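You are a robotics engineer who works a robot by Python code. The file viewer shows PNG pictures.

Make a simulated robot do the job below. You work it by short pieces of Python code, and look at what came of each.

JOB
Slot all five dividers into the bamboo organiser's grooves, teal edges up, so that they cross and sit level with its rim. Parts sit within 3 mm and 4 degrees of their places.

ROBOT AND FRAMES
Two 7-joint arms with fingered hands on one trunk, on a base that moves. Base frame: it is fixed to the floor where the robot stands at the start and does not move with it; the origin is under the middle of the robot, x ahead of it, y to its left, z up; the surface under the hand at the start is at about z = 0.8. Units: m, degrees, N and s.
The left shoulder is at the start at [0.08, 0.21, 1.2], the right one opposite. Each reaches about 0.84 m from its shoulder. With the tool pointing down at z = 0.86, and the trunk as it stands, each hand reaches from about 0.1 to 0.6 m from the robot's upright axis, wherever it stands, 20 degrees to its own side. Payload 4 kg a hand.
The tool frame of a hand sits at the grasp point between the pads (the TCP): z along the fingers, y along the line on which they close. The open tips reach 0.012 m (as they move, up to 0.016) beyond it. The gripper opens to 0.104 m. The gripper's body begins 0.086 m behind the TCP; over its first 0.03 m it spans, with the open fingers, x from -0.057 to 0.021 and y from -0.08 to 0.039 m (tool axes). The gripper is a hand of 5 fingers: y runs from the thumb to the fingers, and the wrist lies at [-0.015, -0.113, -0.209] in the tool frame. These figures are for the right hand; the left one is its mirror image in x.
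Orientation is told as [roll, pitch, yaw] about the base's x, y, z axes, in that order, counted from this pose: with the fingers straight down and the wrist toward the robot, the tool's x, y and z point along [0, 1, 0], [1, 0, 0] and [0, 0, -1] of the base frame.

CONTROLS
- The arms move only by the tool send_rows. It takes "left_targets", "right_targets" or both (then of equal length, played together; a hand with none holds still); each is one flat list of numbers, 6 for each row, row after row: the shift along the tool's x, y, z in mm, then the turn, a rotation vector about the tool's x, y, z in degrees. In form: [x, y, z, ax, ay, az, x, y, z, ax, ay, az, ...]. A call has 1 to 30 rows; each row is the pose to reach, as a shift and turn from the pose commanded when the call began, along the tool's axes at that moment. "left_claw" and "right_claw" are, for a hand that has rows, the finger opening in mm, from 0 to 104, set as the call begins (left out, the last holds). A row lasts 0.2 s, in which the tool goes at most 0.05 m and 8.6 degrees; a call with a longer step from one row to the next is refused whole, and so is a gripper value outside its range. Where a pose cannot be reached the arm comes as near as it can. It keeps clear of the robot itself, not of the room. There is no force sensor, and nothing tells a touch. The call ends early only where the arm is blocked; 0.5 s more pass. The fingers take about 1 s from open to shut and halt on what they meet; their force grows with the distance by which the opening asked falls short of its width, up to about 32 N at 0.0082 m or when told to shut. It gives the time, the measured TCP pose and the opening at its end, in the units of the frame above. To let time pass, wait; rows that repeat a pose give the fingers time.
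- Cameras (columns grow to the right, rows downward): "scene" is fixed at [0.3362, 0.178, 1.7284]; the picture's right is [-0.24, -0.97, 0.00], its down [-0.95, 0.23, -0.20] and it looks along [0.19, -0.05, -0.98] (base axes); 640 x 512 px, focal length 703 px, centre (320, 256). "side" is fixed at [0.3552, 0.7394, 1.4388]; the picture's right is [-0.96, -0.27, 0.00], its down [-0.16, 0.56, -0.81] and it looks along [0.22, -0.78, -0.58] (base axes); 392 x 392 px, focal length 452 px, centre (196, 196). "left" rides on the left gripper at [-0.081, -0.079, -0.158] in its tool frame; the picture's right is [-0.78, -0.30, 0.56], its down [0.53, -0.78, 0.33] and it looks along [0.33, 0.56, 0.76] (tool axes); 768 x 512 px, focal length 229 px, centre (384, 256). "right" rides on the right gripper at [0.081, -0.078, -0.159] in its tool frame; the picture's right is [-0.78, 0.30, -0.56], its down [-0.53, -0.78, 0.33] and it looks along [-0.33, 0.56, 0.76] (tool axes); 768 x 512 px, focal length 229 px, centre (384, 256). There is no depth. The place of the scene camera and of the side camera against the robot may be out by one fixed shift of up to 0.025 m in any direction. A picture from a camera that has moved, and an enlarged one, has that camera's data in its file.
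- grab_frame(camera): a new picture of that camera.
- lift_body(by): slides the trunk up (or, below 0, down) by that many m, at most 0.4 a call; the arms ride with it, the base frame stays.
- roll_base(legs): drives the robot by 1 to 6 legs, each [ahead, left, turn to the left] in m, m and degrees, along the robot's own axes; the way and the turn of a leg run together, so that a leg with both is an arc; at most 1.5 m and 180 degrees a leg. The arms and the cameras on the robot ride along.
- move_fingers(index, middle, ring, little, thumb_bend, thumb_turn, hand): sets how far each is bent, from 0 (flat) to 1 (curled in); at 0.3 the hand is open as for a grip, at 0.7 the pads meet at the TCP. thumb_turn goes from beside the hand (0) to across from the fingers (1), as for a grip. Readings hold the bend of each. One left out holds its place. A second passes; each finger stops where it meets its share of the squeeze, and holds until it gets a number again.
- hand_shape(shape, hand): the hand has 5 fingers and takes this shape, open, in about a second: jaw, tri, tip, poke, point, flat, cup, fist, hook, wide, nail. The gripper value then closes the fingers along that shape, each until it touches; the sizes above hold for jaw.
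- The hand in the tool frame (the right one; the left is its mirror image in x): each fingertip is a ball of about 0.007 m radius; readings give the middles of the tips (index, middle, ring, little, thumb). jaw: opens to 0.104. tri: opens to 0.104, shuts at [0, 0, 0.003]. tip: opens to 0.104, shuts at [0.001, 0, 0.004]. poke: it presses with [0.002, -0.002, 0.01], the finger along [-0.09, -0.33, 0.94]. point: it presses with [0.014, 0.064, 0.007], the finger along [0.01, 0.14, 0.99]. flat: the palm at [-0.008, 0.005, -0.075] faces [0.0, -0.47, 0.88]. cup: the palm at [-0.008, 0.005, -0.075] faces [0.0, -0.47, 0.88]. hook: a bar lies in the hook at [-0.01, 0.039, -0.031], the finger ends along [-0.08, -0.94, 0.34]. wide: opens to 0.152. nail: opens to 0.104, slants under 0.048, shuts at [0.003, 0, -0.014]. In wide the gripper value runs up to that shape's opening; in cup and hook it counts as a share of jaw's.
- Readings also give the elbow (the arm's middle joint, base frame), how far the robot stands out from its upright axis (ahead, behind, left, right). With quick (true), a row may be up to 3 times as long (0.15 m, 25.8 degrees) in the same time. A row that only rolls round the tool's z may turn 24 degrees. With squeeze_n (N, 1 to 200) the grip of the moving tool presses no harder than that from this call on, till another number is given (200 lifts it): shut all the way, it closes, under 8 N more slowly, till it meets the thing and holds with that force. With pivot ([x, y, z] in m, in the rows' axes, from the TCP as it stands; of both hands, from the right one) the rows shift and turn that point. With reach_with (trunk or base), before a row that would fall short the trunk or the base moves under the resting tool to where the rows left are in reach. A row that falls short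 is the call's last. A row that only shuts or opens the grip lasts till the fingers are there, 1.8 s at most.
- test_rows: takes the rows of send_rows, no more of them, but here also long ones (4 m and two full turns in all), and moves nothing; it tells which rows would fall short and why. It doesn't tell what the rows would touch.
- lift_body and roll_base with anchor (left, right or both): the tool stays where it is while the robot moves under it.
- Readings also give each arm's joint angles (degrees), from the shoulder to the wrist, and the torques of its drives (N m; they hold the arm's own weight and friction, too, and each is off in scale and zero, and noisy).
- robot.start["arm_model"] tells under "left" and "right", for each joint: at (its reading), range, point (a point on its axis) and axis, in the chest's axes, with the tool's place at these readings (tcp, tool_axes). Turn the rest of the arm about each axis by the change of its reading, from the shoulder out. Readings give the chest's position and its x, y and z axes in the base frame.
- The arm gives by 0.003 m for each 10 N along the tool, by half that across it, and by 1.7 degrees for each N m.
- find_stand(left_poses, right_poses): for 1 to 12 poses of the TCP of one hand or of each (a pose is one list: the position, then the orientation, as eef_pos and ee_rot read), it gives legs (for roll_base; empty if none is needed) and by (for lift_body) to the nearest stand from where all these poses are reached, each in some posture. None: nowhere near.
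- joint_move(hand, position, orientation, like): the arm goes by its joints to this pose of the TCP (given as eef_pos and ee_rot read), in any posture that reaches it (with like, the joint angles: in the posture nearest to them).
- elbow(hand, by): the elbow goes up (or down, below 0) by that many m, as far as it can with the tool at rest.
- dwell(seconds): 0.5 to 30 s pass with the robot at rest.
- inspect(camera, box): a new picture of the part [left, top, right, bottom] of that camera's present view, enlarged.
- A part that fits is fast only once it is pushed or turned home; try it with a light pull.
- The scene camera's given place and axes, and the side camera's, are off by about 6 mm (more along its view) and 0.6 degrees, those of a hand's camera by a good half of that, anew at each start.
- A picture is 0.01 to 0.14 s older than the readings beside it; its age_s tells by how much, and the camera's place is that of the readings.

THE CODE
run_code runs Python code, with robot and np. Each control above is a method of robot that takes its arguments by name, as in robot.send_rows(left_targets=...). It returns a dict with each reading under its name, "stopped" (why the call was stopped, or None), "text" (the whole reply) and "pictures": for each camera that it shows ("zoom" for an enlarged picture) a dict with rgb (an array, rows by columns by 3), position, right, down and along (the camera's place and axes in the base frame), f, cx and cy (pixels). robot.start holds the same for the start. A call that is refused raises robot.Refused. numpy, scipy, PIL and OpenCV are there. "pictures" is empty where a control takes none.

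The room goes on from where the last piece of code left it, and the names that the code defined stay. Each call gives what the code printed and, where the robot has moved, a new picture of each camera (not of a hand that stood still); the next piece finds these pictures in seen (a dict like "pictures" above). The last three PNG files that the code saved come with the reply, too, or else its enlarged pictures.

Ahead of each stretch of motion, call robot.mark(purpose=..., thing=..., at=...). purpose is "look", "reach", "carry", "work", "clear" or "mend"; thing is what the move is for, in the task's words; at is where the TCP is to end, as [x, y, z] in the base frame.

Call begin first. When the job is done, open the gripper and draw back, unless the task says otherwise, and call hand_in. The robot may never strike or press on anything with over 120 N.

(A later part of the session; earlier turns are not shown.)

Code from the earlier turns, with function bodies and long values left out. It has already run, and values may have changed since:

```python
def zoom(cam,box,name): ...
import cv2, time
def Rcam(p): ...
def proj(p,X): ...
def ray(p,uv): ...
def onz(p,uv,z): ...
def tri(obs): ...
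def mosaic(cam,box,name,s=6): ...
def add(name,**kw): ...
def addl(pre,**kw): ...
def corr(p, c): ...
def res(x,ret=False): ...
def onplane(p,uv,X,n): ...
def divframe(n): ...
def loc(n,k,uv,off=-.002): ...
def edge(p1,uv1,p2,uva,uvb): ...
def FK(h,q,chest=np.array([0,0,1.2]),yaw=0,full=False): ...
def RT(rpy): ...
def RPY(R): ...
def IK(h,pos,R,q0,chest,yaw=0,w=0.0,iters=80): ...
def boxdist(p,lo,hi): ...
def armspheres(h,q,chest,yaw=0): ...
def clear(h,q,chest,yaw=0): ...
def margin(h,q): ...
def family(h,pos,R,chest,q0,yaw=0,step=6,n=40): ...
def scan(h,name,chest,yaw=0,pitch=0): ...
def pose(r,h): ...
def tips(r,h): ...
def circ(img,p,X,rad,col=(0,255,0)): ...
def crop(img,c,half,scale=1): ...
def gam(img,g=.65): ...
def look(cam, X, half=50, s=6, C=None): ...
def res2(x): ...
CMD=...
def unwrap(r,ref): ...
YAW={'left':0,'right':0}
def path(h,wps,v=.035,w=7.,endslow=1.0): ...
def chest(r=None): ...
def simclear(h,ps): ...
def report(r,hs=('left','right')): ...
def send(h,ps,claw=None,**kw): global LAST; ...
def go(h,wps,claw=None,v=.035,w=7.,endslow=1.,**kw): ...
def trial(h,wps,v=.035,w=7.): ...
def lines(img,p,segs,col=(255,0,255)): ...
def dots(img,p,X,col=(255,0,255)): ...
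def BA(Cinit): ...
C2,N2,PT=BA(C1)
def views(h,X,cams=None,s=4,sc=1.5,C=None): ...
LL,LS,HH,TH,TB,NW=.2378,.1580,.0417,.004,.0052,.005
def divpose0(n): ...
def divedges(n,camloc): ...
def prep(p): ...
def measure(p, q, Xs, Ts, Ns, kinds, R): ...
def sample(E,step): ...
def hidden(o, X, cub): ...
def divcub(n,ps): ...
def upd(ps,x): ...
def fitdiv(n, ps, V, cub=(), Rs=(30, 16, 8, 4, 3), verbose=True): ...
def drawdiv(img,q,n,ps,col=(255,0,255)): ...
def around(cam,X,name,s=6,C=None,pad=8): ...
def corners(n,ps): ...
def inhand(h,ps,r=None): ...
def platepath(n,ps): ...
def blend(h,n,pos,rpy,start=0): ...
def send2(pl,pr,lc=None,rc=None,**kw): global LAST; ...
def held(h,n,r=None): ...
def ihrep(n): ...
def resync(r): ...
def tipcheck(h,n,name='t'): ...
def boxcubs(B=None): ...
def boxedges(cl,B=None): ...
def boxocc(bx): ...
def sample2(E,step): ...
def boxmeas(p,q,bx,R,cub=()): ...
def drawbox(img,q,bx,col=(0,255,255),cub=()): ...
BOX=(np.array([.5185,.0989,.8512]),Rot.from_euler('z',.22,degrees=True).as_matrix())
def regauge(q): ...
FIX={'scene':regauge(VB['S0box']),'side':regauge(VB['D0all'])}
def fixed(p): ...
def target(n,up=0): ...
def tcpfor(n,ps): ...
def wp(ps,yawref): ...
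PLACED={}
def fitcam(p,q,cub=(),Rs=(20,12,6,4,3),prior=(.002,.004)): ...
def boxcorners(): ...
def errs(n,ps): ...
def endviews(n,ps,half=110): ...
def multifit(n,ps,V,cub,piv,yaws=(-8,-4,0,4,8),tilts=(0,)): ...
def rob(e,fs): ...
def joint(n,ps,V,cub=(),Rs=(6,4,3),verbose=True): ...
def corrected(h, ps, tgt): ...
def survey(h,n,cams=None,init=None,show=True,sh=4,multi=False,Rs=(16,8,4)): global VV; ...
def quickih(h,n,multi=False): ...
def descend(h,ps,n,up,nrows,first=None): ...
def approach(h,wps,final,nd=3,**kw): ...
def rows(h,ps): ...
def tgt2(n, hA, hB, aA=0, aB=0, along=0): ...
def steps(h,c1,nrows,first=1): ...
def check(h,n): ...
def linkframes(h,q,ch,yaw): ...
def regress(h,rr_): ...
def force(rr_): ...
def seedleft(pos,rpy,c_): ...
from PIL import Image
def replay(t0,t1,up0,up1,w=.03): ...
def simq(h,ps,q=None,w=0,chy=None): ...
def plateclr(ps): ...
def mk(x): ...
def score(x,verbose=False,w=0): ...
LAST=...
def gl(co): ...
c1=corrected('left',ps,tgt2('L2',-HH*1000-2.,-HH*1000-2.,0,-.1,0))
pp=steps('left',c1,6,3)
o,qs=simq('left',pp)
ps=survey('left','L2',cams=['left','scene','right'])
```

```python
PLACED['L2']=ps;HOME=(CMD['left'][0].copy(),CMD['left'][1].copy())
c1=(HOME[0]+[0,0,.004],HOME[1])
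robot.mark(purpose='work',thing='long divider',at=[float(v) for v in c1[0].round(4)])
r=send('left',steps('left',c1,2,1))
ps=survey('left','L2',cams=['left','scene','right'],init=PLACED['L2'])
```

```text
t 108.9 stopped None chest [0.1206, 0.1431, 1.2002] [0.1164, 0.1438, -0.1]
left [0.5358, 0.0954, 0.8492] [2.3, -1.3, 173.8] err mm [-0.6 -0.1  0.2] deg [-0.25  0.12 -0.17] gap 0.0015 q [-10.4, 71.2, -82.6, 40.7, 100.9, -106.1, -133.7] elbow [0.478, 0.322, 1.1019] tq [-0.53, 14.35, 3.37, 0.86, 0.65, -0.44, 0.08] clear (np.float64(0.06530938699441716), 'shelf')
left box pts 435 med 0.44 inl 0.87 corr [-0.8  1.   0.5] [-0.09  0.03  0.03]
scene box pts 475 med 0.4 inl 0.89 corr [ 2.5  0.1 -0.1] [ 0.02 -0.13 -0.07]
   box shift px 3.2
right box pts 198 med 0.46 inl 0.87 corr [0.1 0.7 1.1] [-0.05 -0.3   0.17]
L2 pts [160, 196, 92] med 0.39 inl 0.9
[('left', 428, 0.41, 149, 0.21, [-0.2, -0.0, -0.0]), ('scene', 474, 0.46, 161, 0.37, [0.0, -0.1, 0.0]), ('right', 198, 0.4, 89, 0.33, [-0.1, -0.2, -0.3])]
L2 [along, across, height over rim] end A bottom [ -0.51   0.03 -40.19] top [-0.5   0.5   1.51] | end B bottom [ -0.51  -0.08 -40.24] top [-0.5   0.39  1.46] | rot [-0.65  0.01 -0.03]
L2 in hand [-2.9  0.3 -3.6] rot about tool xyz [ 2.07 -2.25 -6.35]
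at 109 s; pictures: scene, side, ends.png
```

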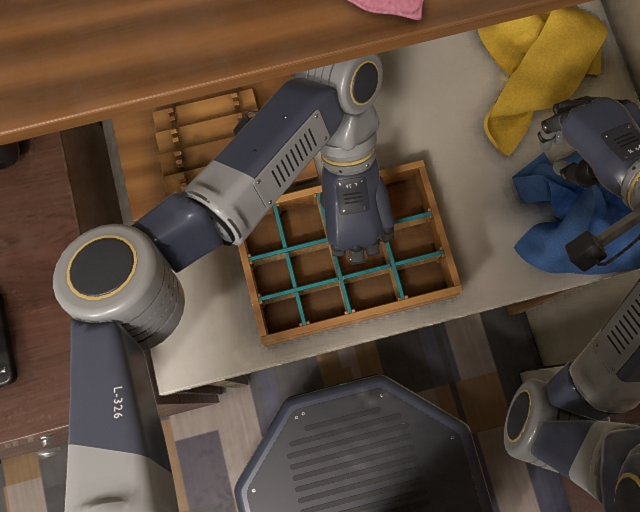

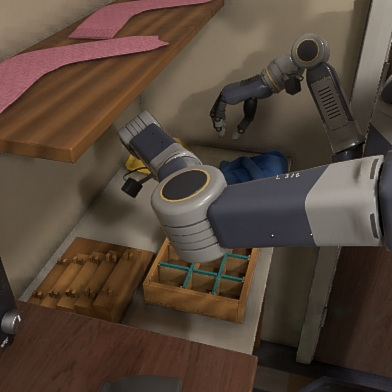

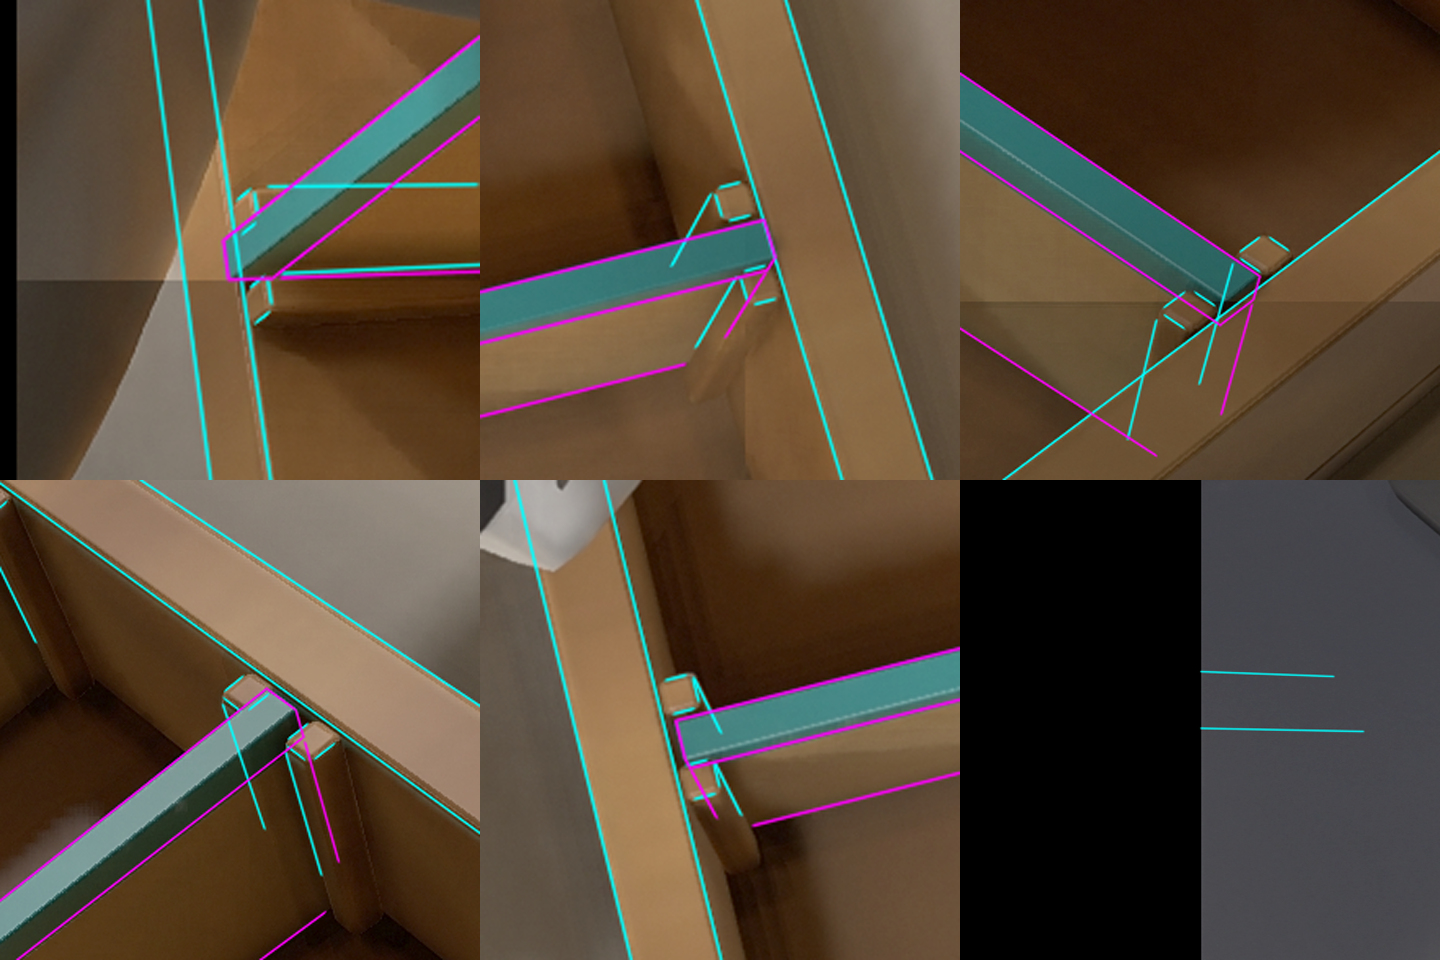

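```python
c1=(HOME[0]+[0,0,-.0045],HOME[1])
robot.mark(purpose='work',thing='long divider',at=[float(v) for v in c1[0].round(4)])
r=send('left',steps('left',c1,3,1))
ps=survey('left','L2',cams=['left','scene','right'],init=PLACED['L2'])
print(r['left_fingertips'])
```

```text
t 109.8 stopped None chest [0.1186, 0.1427, 1.2002] [0.1164, 0.1438, -0.1]
left [0.5351, 0.0969, 0.8452] [2.5, -1.1, 173.9] err mm [-1.3  1.4  4.7] deg [-0.47 -0.05 -0.07] gap 0.0018 q [-10.5, 70.9, -82.6, 40.4, 100.6, -105.7, -134.2] elbow [0.479, 0.32, 1.098] tq [-0.8, 9.67, 0.7, 0.36, 0.04, 0.17, 0.01] clear (np.float64(0.06825216038025654), 'shelf')
left box pts 432 med 0.42 inl 0.9 corr [-2.1  1.   0.4] [-0.12  0.01 -0.03]
scene box pts 470 med 0.41 inl 0.89 corr [ 2.4  0.1 -0.1] [ 0.02 -0.13 -0.07]
   box shift px 3.2
right box pts 189 med 0.38 inl 0.83 corr [-0.6  0.2  0.2] [-0.07 -0.06  0.04]
L2 pts [168, 208, 94] med 0.41 inl 0.85
[('left', 433, 0.42, 157, 0.24, [-0.3, -0.0, -0.0]), ('scene', 471, 0.43, 167, 0.24, [0.0, -0.1, 0.0]), ('right', 188, 0.36, 90, 0.26, [0.3, -0.2, 0.0])]
L2 [along, across, height over rim] end A bottom [ -0.38  -0.13 -41.63] top [-0.41  0.46  0.07] | end B bottom [ -0.38  -0.53 -41.43] top [-0.41  0.05  0.27] | rot [-0.81 -0.05 -0.1 ]
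L2 in hand [-1.5 -0.7 -6.3] rot about tool xyz [ 2.04 -2.53 -6.18]
[[-0.008, 0.0055, 0.0029], [0.0109, 0.0057, 0.0028], [0.0278, 0.0042, -0.0005], [0.0411, 0.0046, -0.0119], [-0.0009, -0.0087, 0.002]]
at 110 s; pictures: scene, left, side, ends.png
```

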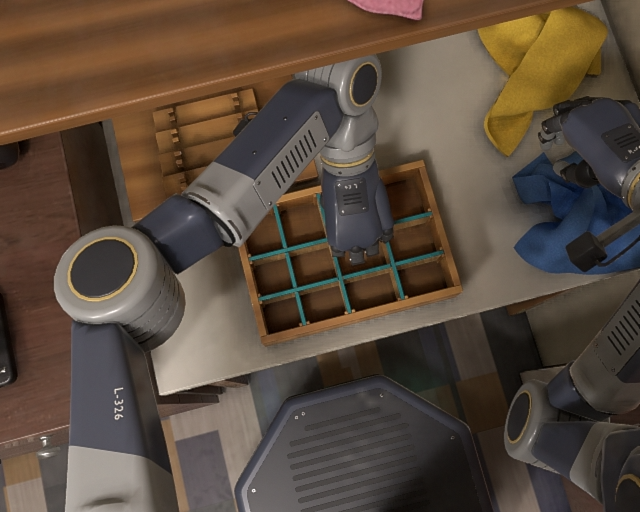

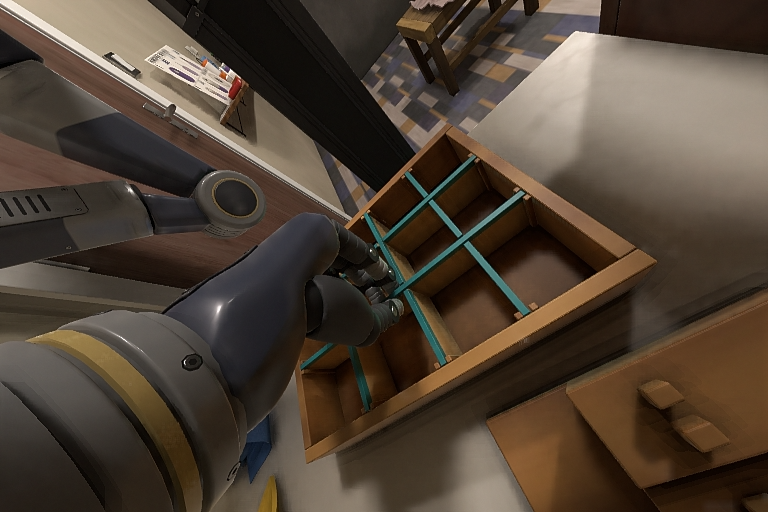

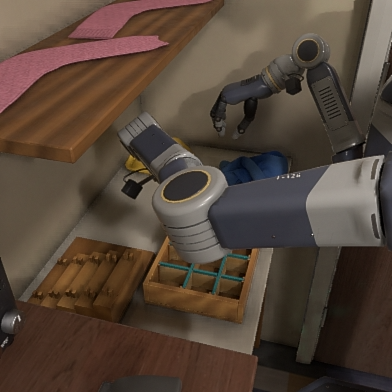

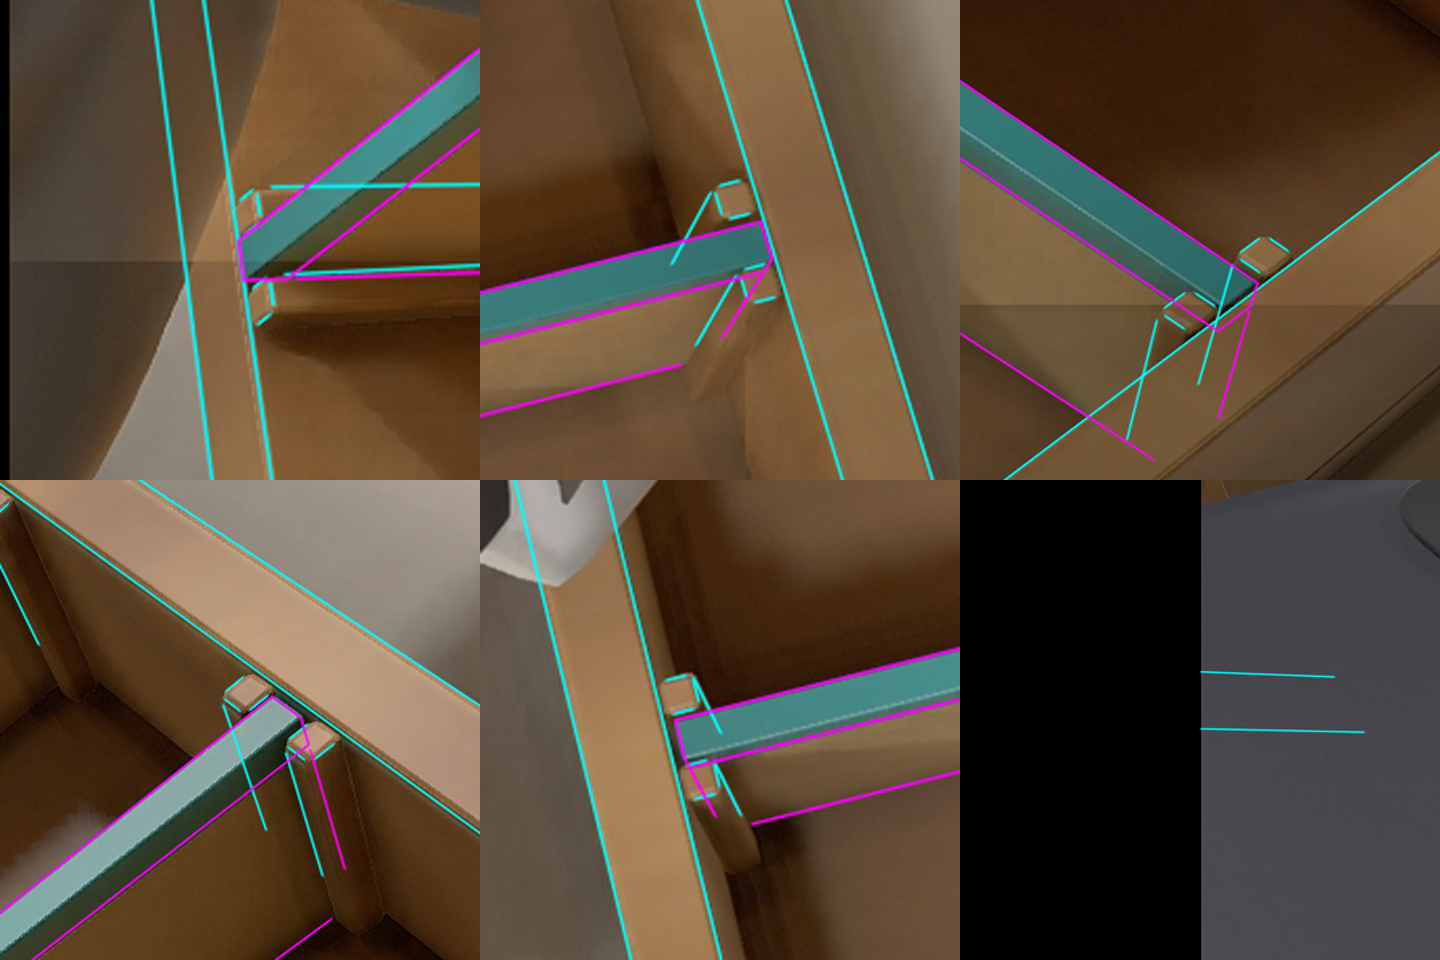

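```python
c1=(HOME[0]+[0,0,.004],HOME[1])
robot.mark(purpose='work',thing='long divider',at=[float(v) for v in c1[0].round(4)])
r=send('left',steps('left',c1,2,1))
ps=survey('left','L2',cams=['left','scene','right'],init=PLACED['L2'],show=False)
```

```text
t 110.5 stopped None chest [0.1198, 0.144, 1.1993] [0.1164, 0.1438, -0.1]
left [0.5352, 0.0969, 0.8491] [2.0, -1.2, 173.9] err mm [-1.2  1.4  0.1] deg [ 0.03 -0.01 -0.08] gap 0.0018 q [-10.2, 71.1, -82.4, 41.3, 100.4, -106.2, -133.1] elbow [0.4792, 0.3222, 1.1006] tq [-0.59, 13.96, 3.46, 0.93, 0.69, -0.63, 0.1] clear (np.float64(0.06660059625644653), 'shelf')
left box pts 425 med 0.37 inl 0.88 corr [-1.7  0.9  1.9] [ 0.01  0.08 -0.01]
scene box pts 476 med 0.42 inl 0.9 corr [ 2.4  0.2 -0.1] [ 0.02 -0.12 -0.08]
   box shift px 3.3
right box pts 197 med 0.41 inl 0.81 corr [-0.9  0.2  0.5] [-0.09 -0.06  0.02]
L2 pts [170, 191, 99] med 0.29 inl 0.92
[('left', 424, 0.36, 173, 0.19, [-0.2, -0.0, -0.0]), ('scene', 475, 0.44, 189, 0.25, [0.0, -0.0, 0.0]), ('right', 194, 0.38, 96, 0.32, [0.2, -0.3, -0.1])]
L2 [along, across, height over rim] end A bottom [  0.27  -0.04 -39.18] top [0.28 0.43 2.52] | end B bottom [  0.27   0.01 -39.22] top [0.28 0.49 2.48] | rot [-0.66  0.01  0.01]
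L2 in hand [-2.2 -0.3 -4.7] rot about tool xyz [ 1.97 -1.96 -6.3 ]
at 110 s; pictures: scene, left, side, 1432_zoom.png, 1433_zoom.png, 1434_zoom.png
```

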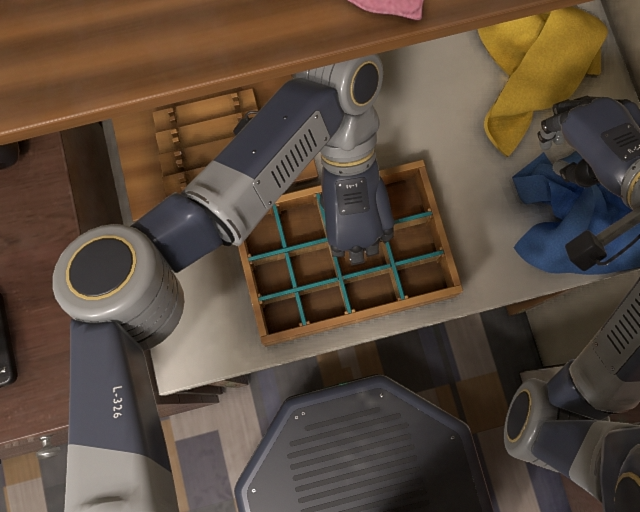

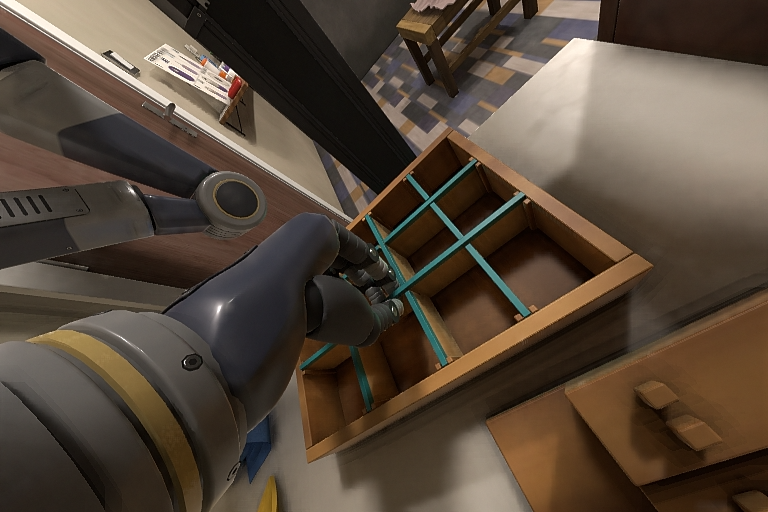

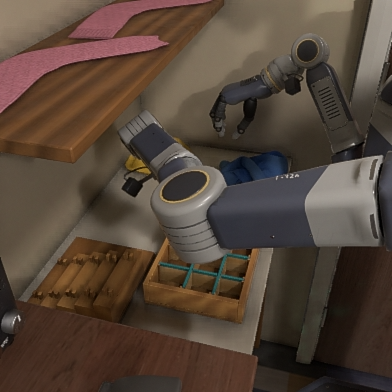

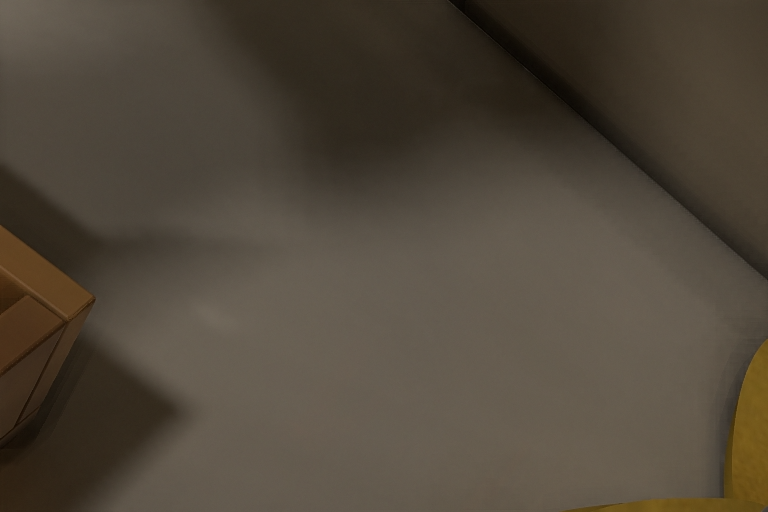

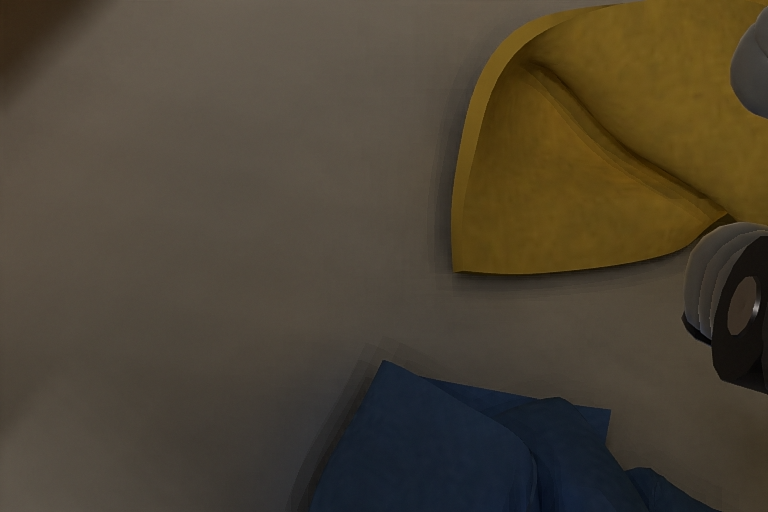

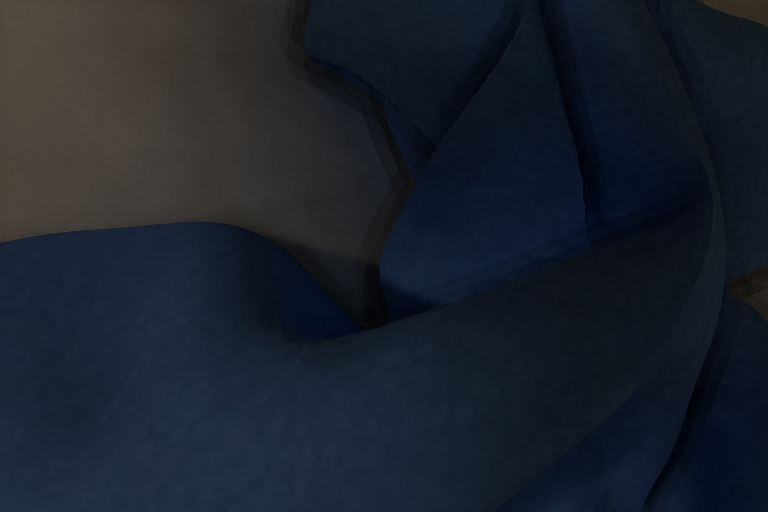

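```python
c1=(HOME[0]+[0,0,-.0003],HOME[1])
robot.mark(purpose='work',thing='long divider',at=[float(v) for v in c1[0].round(4)])
r=send('left',steps('left',c1,2,1))
ps=survey('left','L2',cams=['left','scene'],init=PLACED['L2'],show=False);X=errs('L2',ps)
if max(X[1,2],X[3,2])<.8:
    PLACED['L2']=ps
    robot.mark(purpose='clear',thing='long divider',at=[.43,.2,1.06])
    r=send('left',[(CMD['left'][0]+[0,0,.0015],CMD['left'][1])]*2,claw=16)
    print(r['left_fingertips'])
    pL=CMD['left'][0];aL=unwrap(RPY(CMD['left'][1]),-186);YAW['left']=aL[2]
    WR=[(pL+[0,0,.028],aL),((.49,.095,.893),(1.5,0,-177)),((.435,.098,.915),(1,1.5,-161))]
    psR,QR=path('left',WR,.03,6.);print(len(psR));print(QR.round(3))
    for w_ in(0,.03):
        q=np.array(LAST['left_joint angles'],float);ch,yw=chest();o=[]
        for (p_,R_) in psR:
            q,e=IK('left',p_,R_,q,ch,yw,w=w_,iters=30 if w_ else 6);c,k=clear('left',q,ch,yw);o.append((round(c*1000),k[:2]))
        print(o,q.round())
    print(robot.test_rows(left_targets=rows('left',psR))['text'][:100])
    Image.fromarray(robot.inspect(camera='left',box=[280,200,480,360])['pictures']['zoom']['rgb']).save('/tmp/z2.png')
```

```text
t 111.1 stopped None chest [0.1186, 0.1422, 1.2007] [0.1164, 0.1438, -0.1]
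left [0.5361, 0.0963, 0.8461] [2.1, -1.2, 173.9] err mm [-0.3  0.8  1.4] deg [-0.07  0.   -0.08] gap 0.0004 q [-10.7, 70.9, -82.3, 40.4, 100.2, -106.1, -133.7] elbow [0.4779, 0.3225, 1.0996] tq [-0.29, 12.87, 2.4, 0.24, 0.22, -0.36, 0.06] clear (np.float64(0.0675371578836516), 'shelf')
left box pts 435 med 0.43 inl 0.89 corr [-2.3  2.1  0.8] [-0.1   0.08 -0.13]
scene box pts 474 med 0.39 inl 0.91 corr [ 2.6 -0.2 -0.1] [-0.01 -0.14 -0.09]
   box shift px 3.3
L2 pts [167, 224] med 0.3 inl 0.83
[('left', 435, 0.42, 158, 0.16, [-0.1, -0.1, -0.0]), ('scene', 474, 0.39, 167, 0.17, [0.0, -0.1, -0.0])]
L2 [along, across, height over rim] end A bottom [ -0.3    0.2  -41.32] top [-0.27  0.33  0.38] | end B bottom [ -0.3    0.31 -41.49] top [-0.27  0.43  0.21] | rot [-0.17  0.04  0.02]
L2 in hand [-2.2  0.5 -5.5] rot about tool xyz [ 1.48 -2.   -6.32]
L2 [along, across, height over rim] end A bottom [ -0.3    0.2  -41.32] top [-0.27  0.33  0.38] | end B bottom [ -0.3    0.31 -41.49] top [-0.27  0.43  0.21] | rot [-0.17  0.04  0.02]
t 112.0 stopped None chest [0.1188, 0.1421, 1.2006] [0.1164, 0.1438, -0.1]
left [0.5366, 0.0966, 0.8464] [1.8, -1.2, 174.0] err mm [0.2 1.1 0.2] deg [ 0.23 -0.03  0.02] gap 0.0124 q [-10.6, 70.9, -82.3, 40.4, 100.2, -106.1, -133.7] elbow [0.4763, 0.3219, 1.0972] tq [-0.18, 13.79, 2.67, 0.89, 0.46, -0.48, 0.15] clear (np.float64(0.06746113243358208), 'shelf')
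[[-0.0076, 0.0124, 0.004], [0.0102, 0.0133, 0.0041], [0.0272, 0.0116, -0.0001], [0.042, 0.0131, -0.0127], [-0.0009, -0.0138, 0.0034]]
8
[[   0.536    0.095    0.854    2.033   -1.205 -186.023]
 [   0.535    0.095    0.877    2.015   -1.165 -185.745]
 [   0.508    0.095    0.888    1.702   -0.481 -180.824]
 [   0.483    0.095    0.896    1.425    0.198 -175.212]
 [   0.461    0.096    0.905    1.22     0.771 -169.533]
 [   0.446    0.097    0.911    1.085    1.193 -164.794]
 [   0.438    0.098    0.914    1.02     1.426 -161.949]
 [   0.435    0.098    0.915    1.       1.5   -161.   ]]
[(63, 'sh'), (47, 'sh'), (44, 'sh'), (38, 'sh'), (35, 'sh'), (38, 'sh'), (42, 'sh'), (44, 'sh')] [  8.  67. -80.  84. 102. -94. -86.]
[(62, 'sh'), (44, 'sh'), (41, 'sh'), (38, 'sh'), (35, 'sh'), (38, 'sh'), (42, 'sh'), (44, 'sh')] [  9.  73. -87.  84. 109. -89. -87.]
every row is in reach
left fingertips at the last pose, as now bent (base frame): [[0.42, 0.101, 0.9
at 112 s; pictures: scene, left, side, z2.png
```

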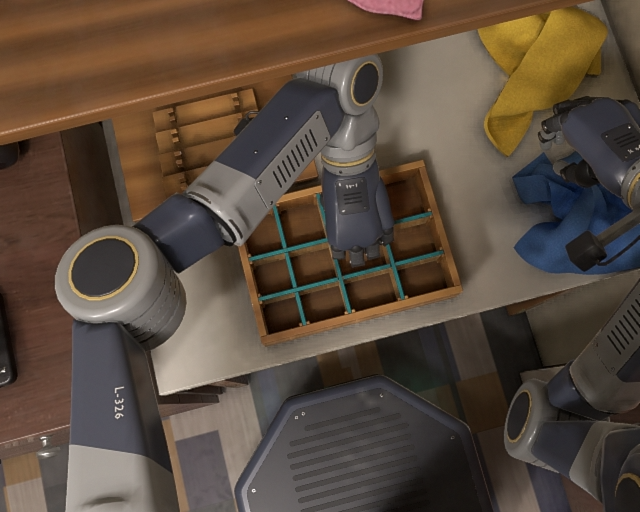

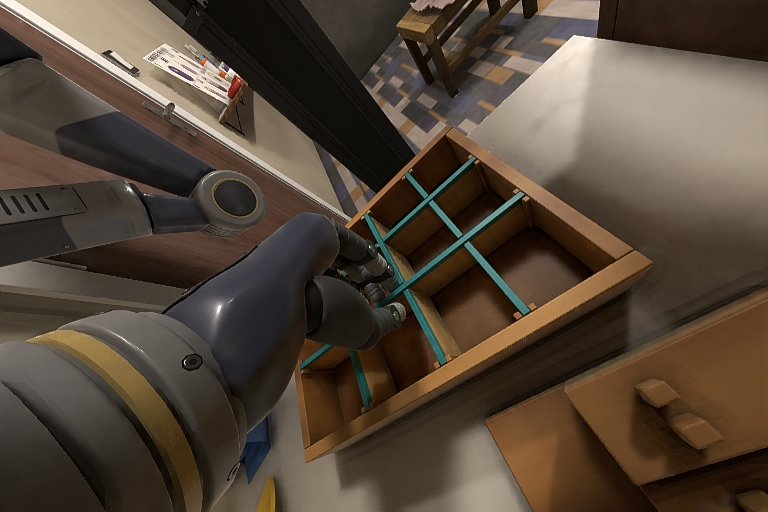

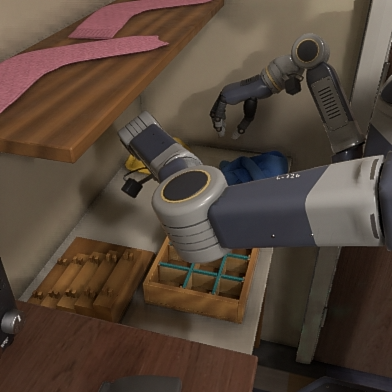

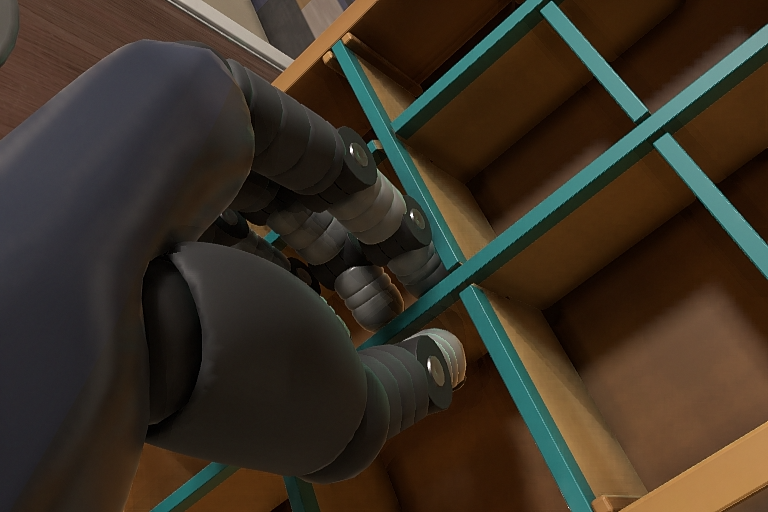

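```python
WR=[(pL+[0,-.0015,.03],aL),((.49,.095,.895),(1.5,0,-177)),((.435,.098,.917),(1,1.5,-161))]
psR,QR=path('left',WR,.024,6.)
o,qs=simq('left',psR);print(len(psR),[(round(a_[0]),a_[1][:2]) for a_ in o])
robot.mark(purpose='clear',thing='long divider',at=[.42,.2,1.08])
r=send('left',psR);YAW['left']=-161
W2=[((.42,.108,.975),(.3,3,-143)),((.42,.19,1.085),(0,6,-105))]
ps2,Q2=path('left',W2,.035,7.);ok=not r['stopped']
for w_ in(0,.03):
    q=np.array(LAST['left_joint angles'],float);ch,yw=chest();o=[]
    for (p_,R_) in ps2:
        q,e=IK('left',p_,R_,q,ch,yw,w=w_,iters=30 if w_ else 6);c,k=clear('left',q,ch,yw);o.append((round(c*1000),k[:2]))
    print(o,q.round());ok&=min(a_[0] for a_ in o)>=25
t=robot.test_rows(left_targets=rows('left',ps2))['text'];print(t[:100])
if ok and t.startswith('every'):
    r=send2(ps2,[CMD['right']]*len(ps2),lc=60,rc=60);YAW['left']=-105
```

```text
9 [(65, 'sh'), (51, 'sh'), (44, 'sh'), (42, 'sh'), (35, 'sh'), (33, 'sh'), (37, 'sh'), (41, 'sh'), (42, 'sh')]
t 114.8 stopped None chest [0.1198, 0.1428, 1.1973] [0.1164, 0.1438, -0.1]
left [0.4344, 0.1, 0.9172] [1.1, 1.4, -161.1] err mm [-0.6  2.   0.2] deg [-0.13  0.06 -0.1 ] gap 0.0161 q [8.4, 68.8, -80.4, 84.9, 103.3, -93.5, -84.9] elbow [0.4738, 0.4127, 1.0863] tq [-0.54, 10.36, 5.08, 0.77, 0.58, 0.2, 0.06] clear (np.float64(0.04367794145272911), 'shelf')
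[(41, 'sh'), (41, 'sh'), (41, 'pu'), (44, 'pu'), (49, 'pu'), (57, 'pu'), (67, 'pu'), (78, 'pu'), (87, 'pu'), (93, 'pu'), (95, 'pu')] [ 36.  85. -61. 114. 111. -90. -22.]
[(41, 'sh'), (41, 'sh'), (47, 'sh'), (54, 'sh'), (63, 'sh'), (75, 'sh'), (88, 'sh'), (101, 'sh'), (112, 'pu'), (117, 'pu'), (118, 'pu')] [ 38.  90. -64. 114. 114. -86. -24.]
every row is in reach
left fingertips at the last pose, as now bent (base frame): [[0.41, 0.179, 1.0
t 117.8 stopped None chest [0.12, 0.1434, 1.1986] [0.1164, 0.1438, -0.1]
left [0.4194, 0.1901, 1.0848] [-0.2, 5.7, -105.2] err mm [-0.6  0.1 -0.2] deg [-0.24  0.27 -0.18] gap 0.0589 q [35.9, 86.2, -61.2, 114.8, 111.7, -88.8, -22.0] elbow [0.429, 0.5447, 1.1681] tq [-0.31, 9.04, 4.25, -1.65, 0.24, 0.62, 0.12] clear (np.float64(0.10066540468045997), 'punch')
right [0.5445, -0.1473, 0.962] [0.0, -12.3, 8.3] err mm [4.5 2.7 2. ] deg [ 0.04 -0.3   0.3 ] gap 0.0613 q [12.7, 13.6, 20.5, 127.1, 26.5, -99.0, -28.5] elbow [0.2476, -0.0706, 0.9004] tq [-0.24, 5.55, 0.08, 4.36, 0.43, 1.01, 0.03] clear (np.float64(0.12036758246049455), 'shelf')
at 118 s; pictures: scene, right, left, side
```

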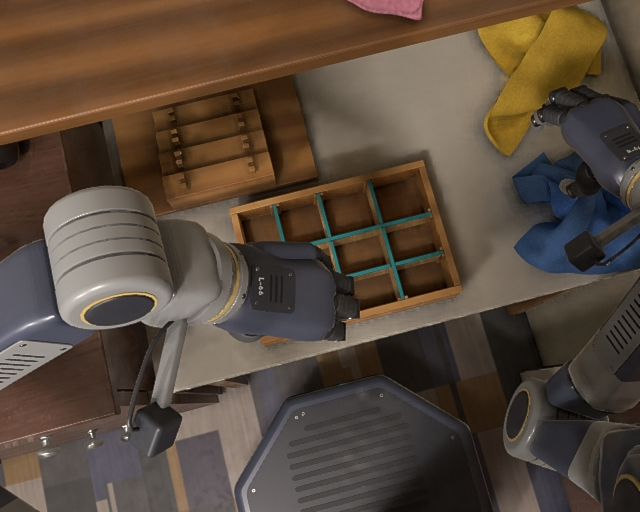

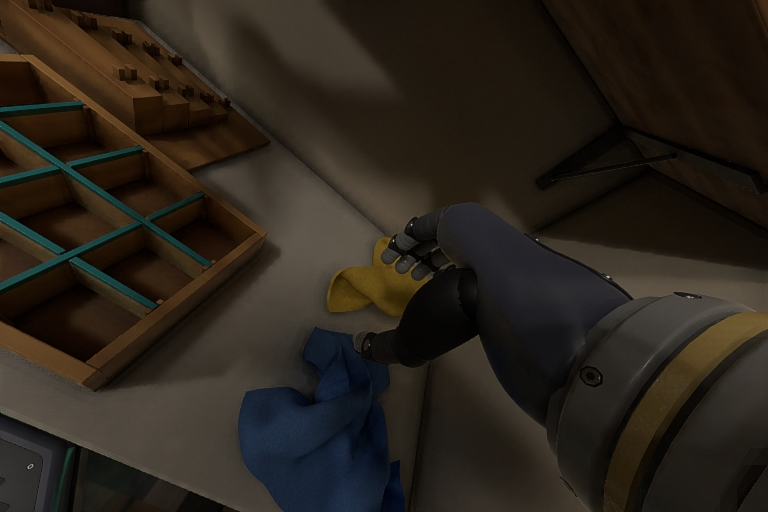

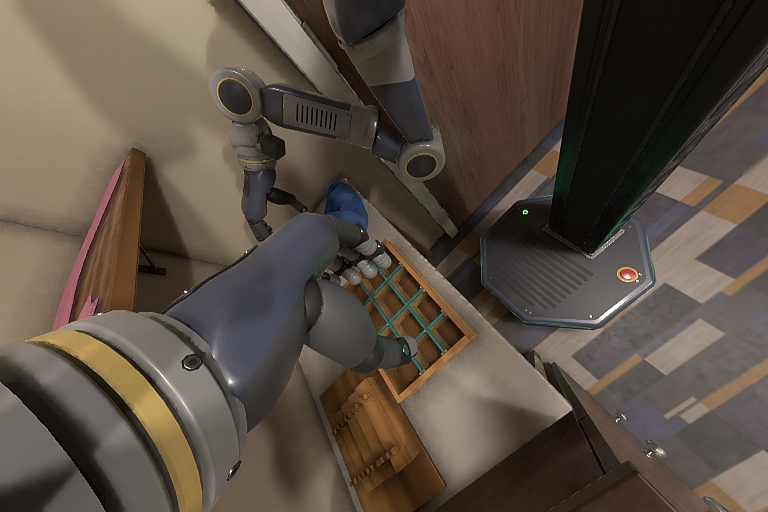

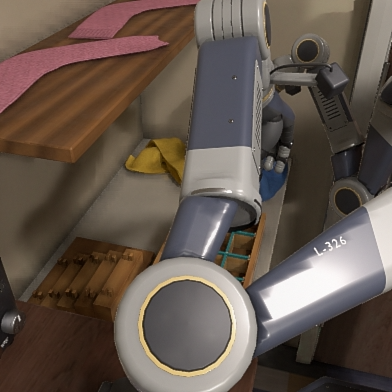

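```python
import os
cubA=[divcub(m,PLACED[m]) for m in PLACED];VF=[]
for cam in ['left','scene','right']:
    p_=around(cam,boxcorners(),'f_'+cam,s=6,pad=6)
    q_=fitcam(p_,fixed(p_),cubA,Rs=(8,5,3)) if cam in FIX else fitcam(p_,corr(p_,C2[cam]),cubA)
    VF.append((p_,q_));os.remove('f_'+cam+'.png')
for m in ['S1','S2','S3','L1','L2']:
    cub=[divcub(k_,PLACED[k_]) for k_ in PLACED if k_!=m]+boxocc(BOX)
    errs(m,fitdiv(m,PLACED[m],VF,cub,Rs=(12,6,3),verbose=False))
def fit_h(im,H): return cv2.resize(im,(int(im.shape[1]*H/im.shape[0]),H),interpolation=cv2.INTER_AREA)
Image.fromarray(np.hstack([fit_h(gam(VF[0][0]['rgb'],.8),800),fit_h(gam(VF[2][0]['rgb'],.65),800)])).save('final.png')
s0=robot.start['pictures'];n0=robot.grab_frame(camera='scene')['pictures']['scene']['rgb'];n1=robot.grab_frame(camera='side')['pictures']['side']['rgb']
Image.fromarray(np.vstack([np.hstack([s0['scene']['rgb'],n0]),np.hstack([cv2.resize(s0['side']['rgb'],(640,640)),cv2.resize(n1,(640,640))])])).save('cmp.png')
```

```text
left box pts 266 med 0.29 inl 0.95 corr [-0.8  0.9  1.1] [-0.06 -0.03 -0.04]
scene box pts 401 med 0.32 inl 0.91 corr [2.3 0.  0. ] [ 0.01 -0.12 -0.07]
right box pts 274 med 0.45 inl 0.84 corr [-0.9  0.9  0.3] [ 0.01 -0.09  0.04]
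S1 [along, across, height over rim] end A bottom [  0.06   0.09 -41.58] top [0.01 0.12 0.12] | end B bottom [  0.06   0.08 -41.39] top [0.01 0.11 0.31] | rot [-0.03 -0.07 -0.  ]
S2 [along, across, height over rim] end A bottom [ -0.04   0.1  -41.7 ] top [-0.17  0.09 -0.  ] | end B bottom [ -0.04  -0.08 -41.22] top [-0.17 -0.09  0.48] | rot [ 0.01 -0.18 -0.07]
S3 [along, across, height over rim] end A bottom [  0.05   0.02 -41.25] top [0.12 0.07 0.45] | end B bottom [  0.05  -0.11 -41.48] top [ 0.12 -0.06  0.22] | rot [-0.07  0.09 -0.05]
L1 [along, across, height over rim] end A bottom [  0.21   0.23 -42.27] top [ 0.01  0.33 -0.57] | end B bottom [  0.21   0.34 -41.11] top [0.01 0.45 0.59] | rot [-0.14 -0.28  0.03]
L2 [along, across, height over rim] end A bottom [ -0.03   0.06 -42.09] top [-0.17  0.2  -0.39] | end B bottom [ -0.03   0.11 -41.31] top [-0.17  0.25  0.39] | rot [-0.19 -0.19  0.01]
at 118 s; pictures: final.png, cmp.png
```

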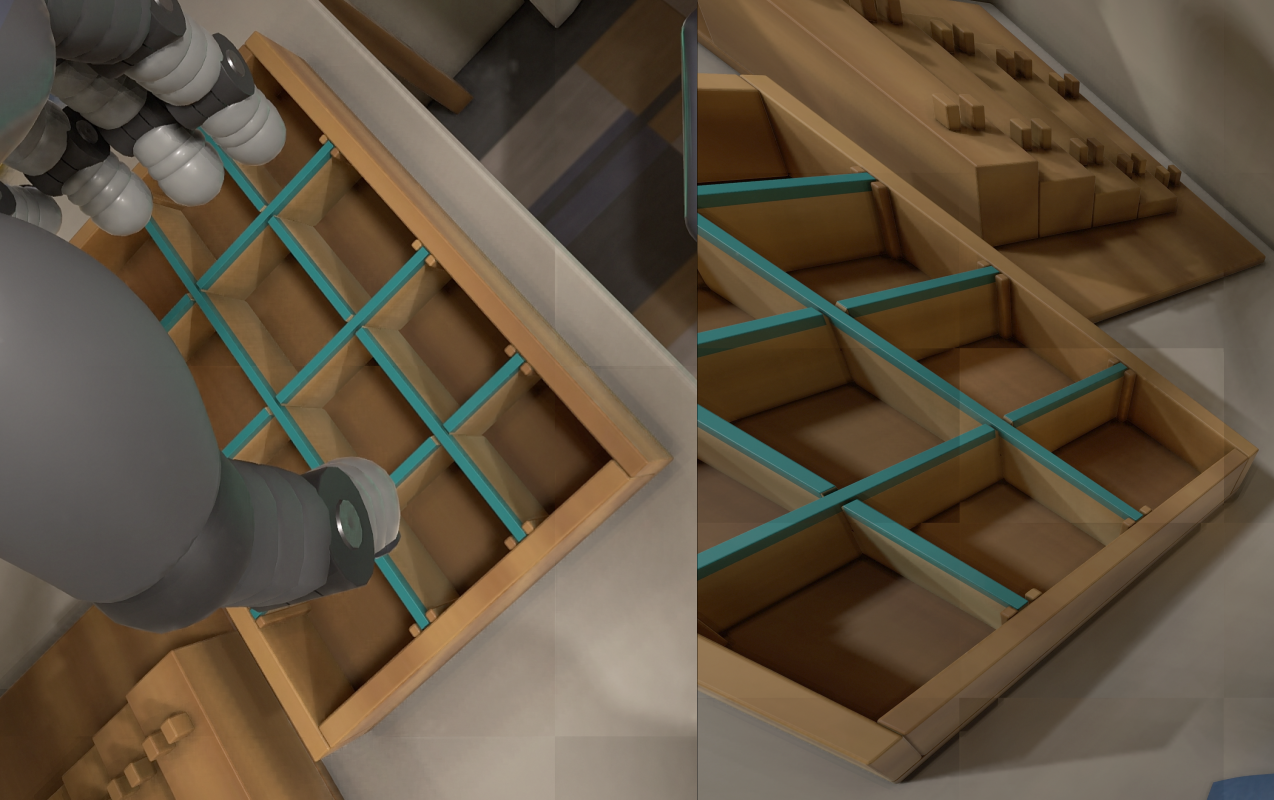

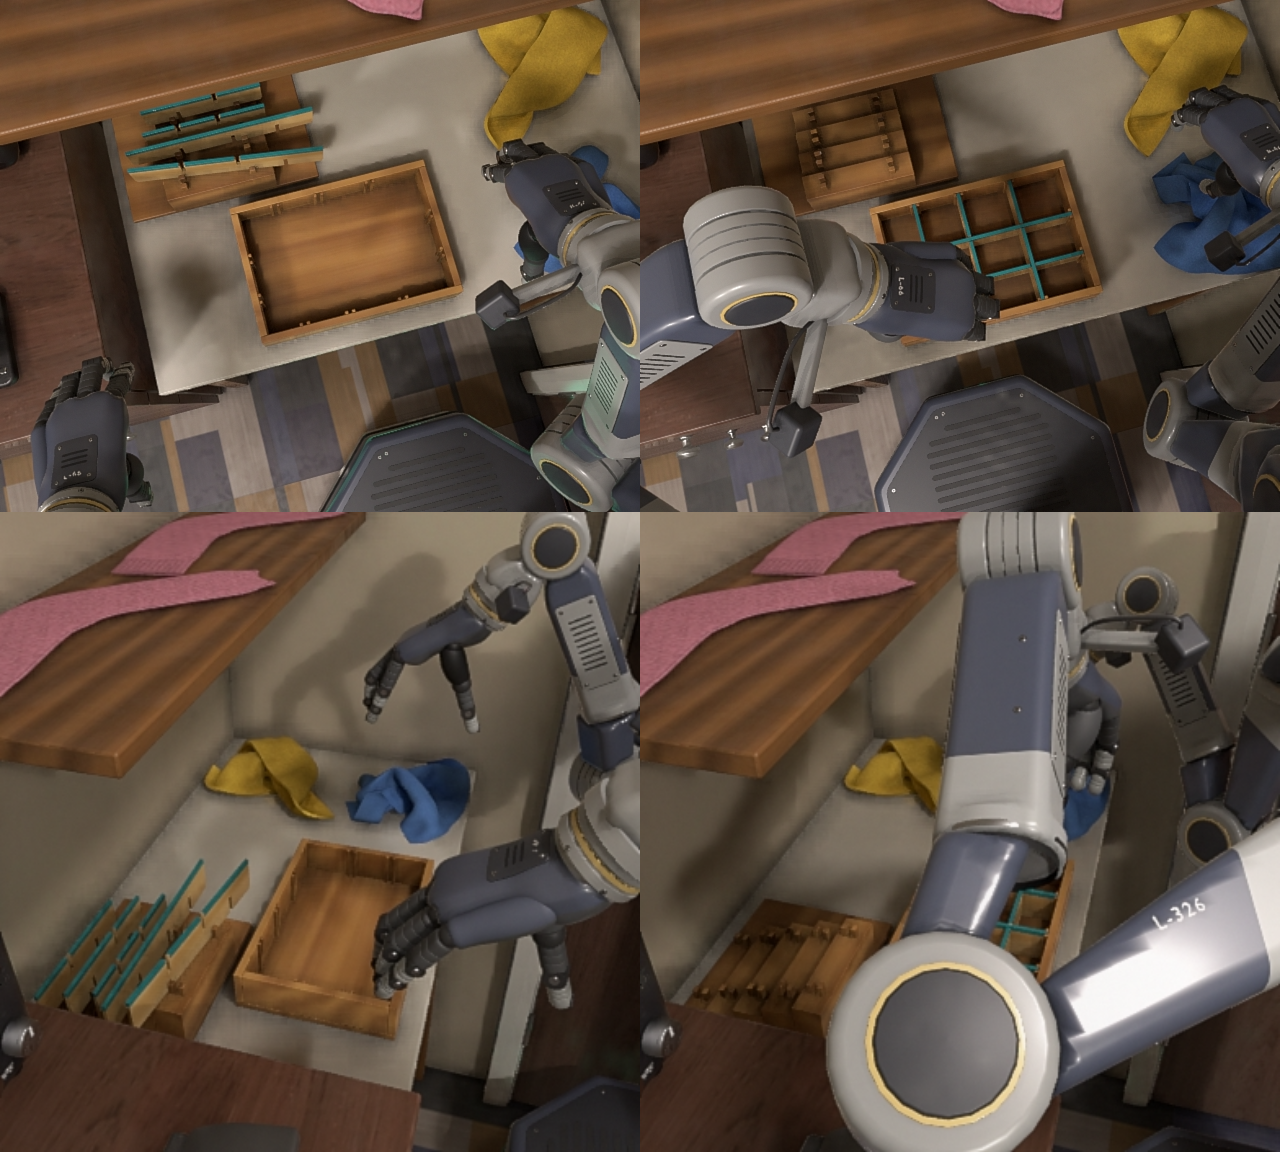

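Request:
hand_in()

```text
Handed in.
```

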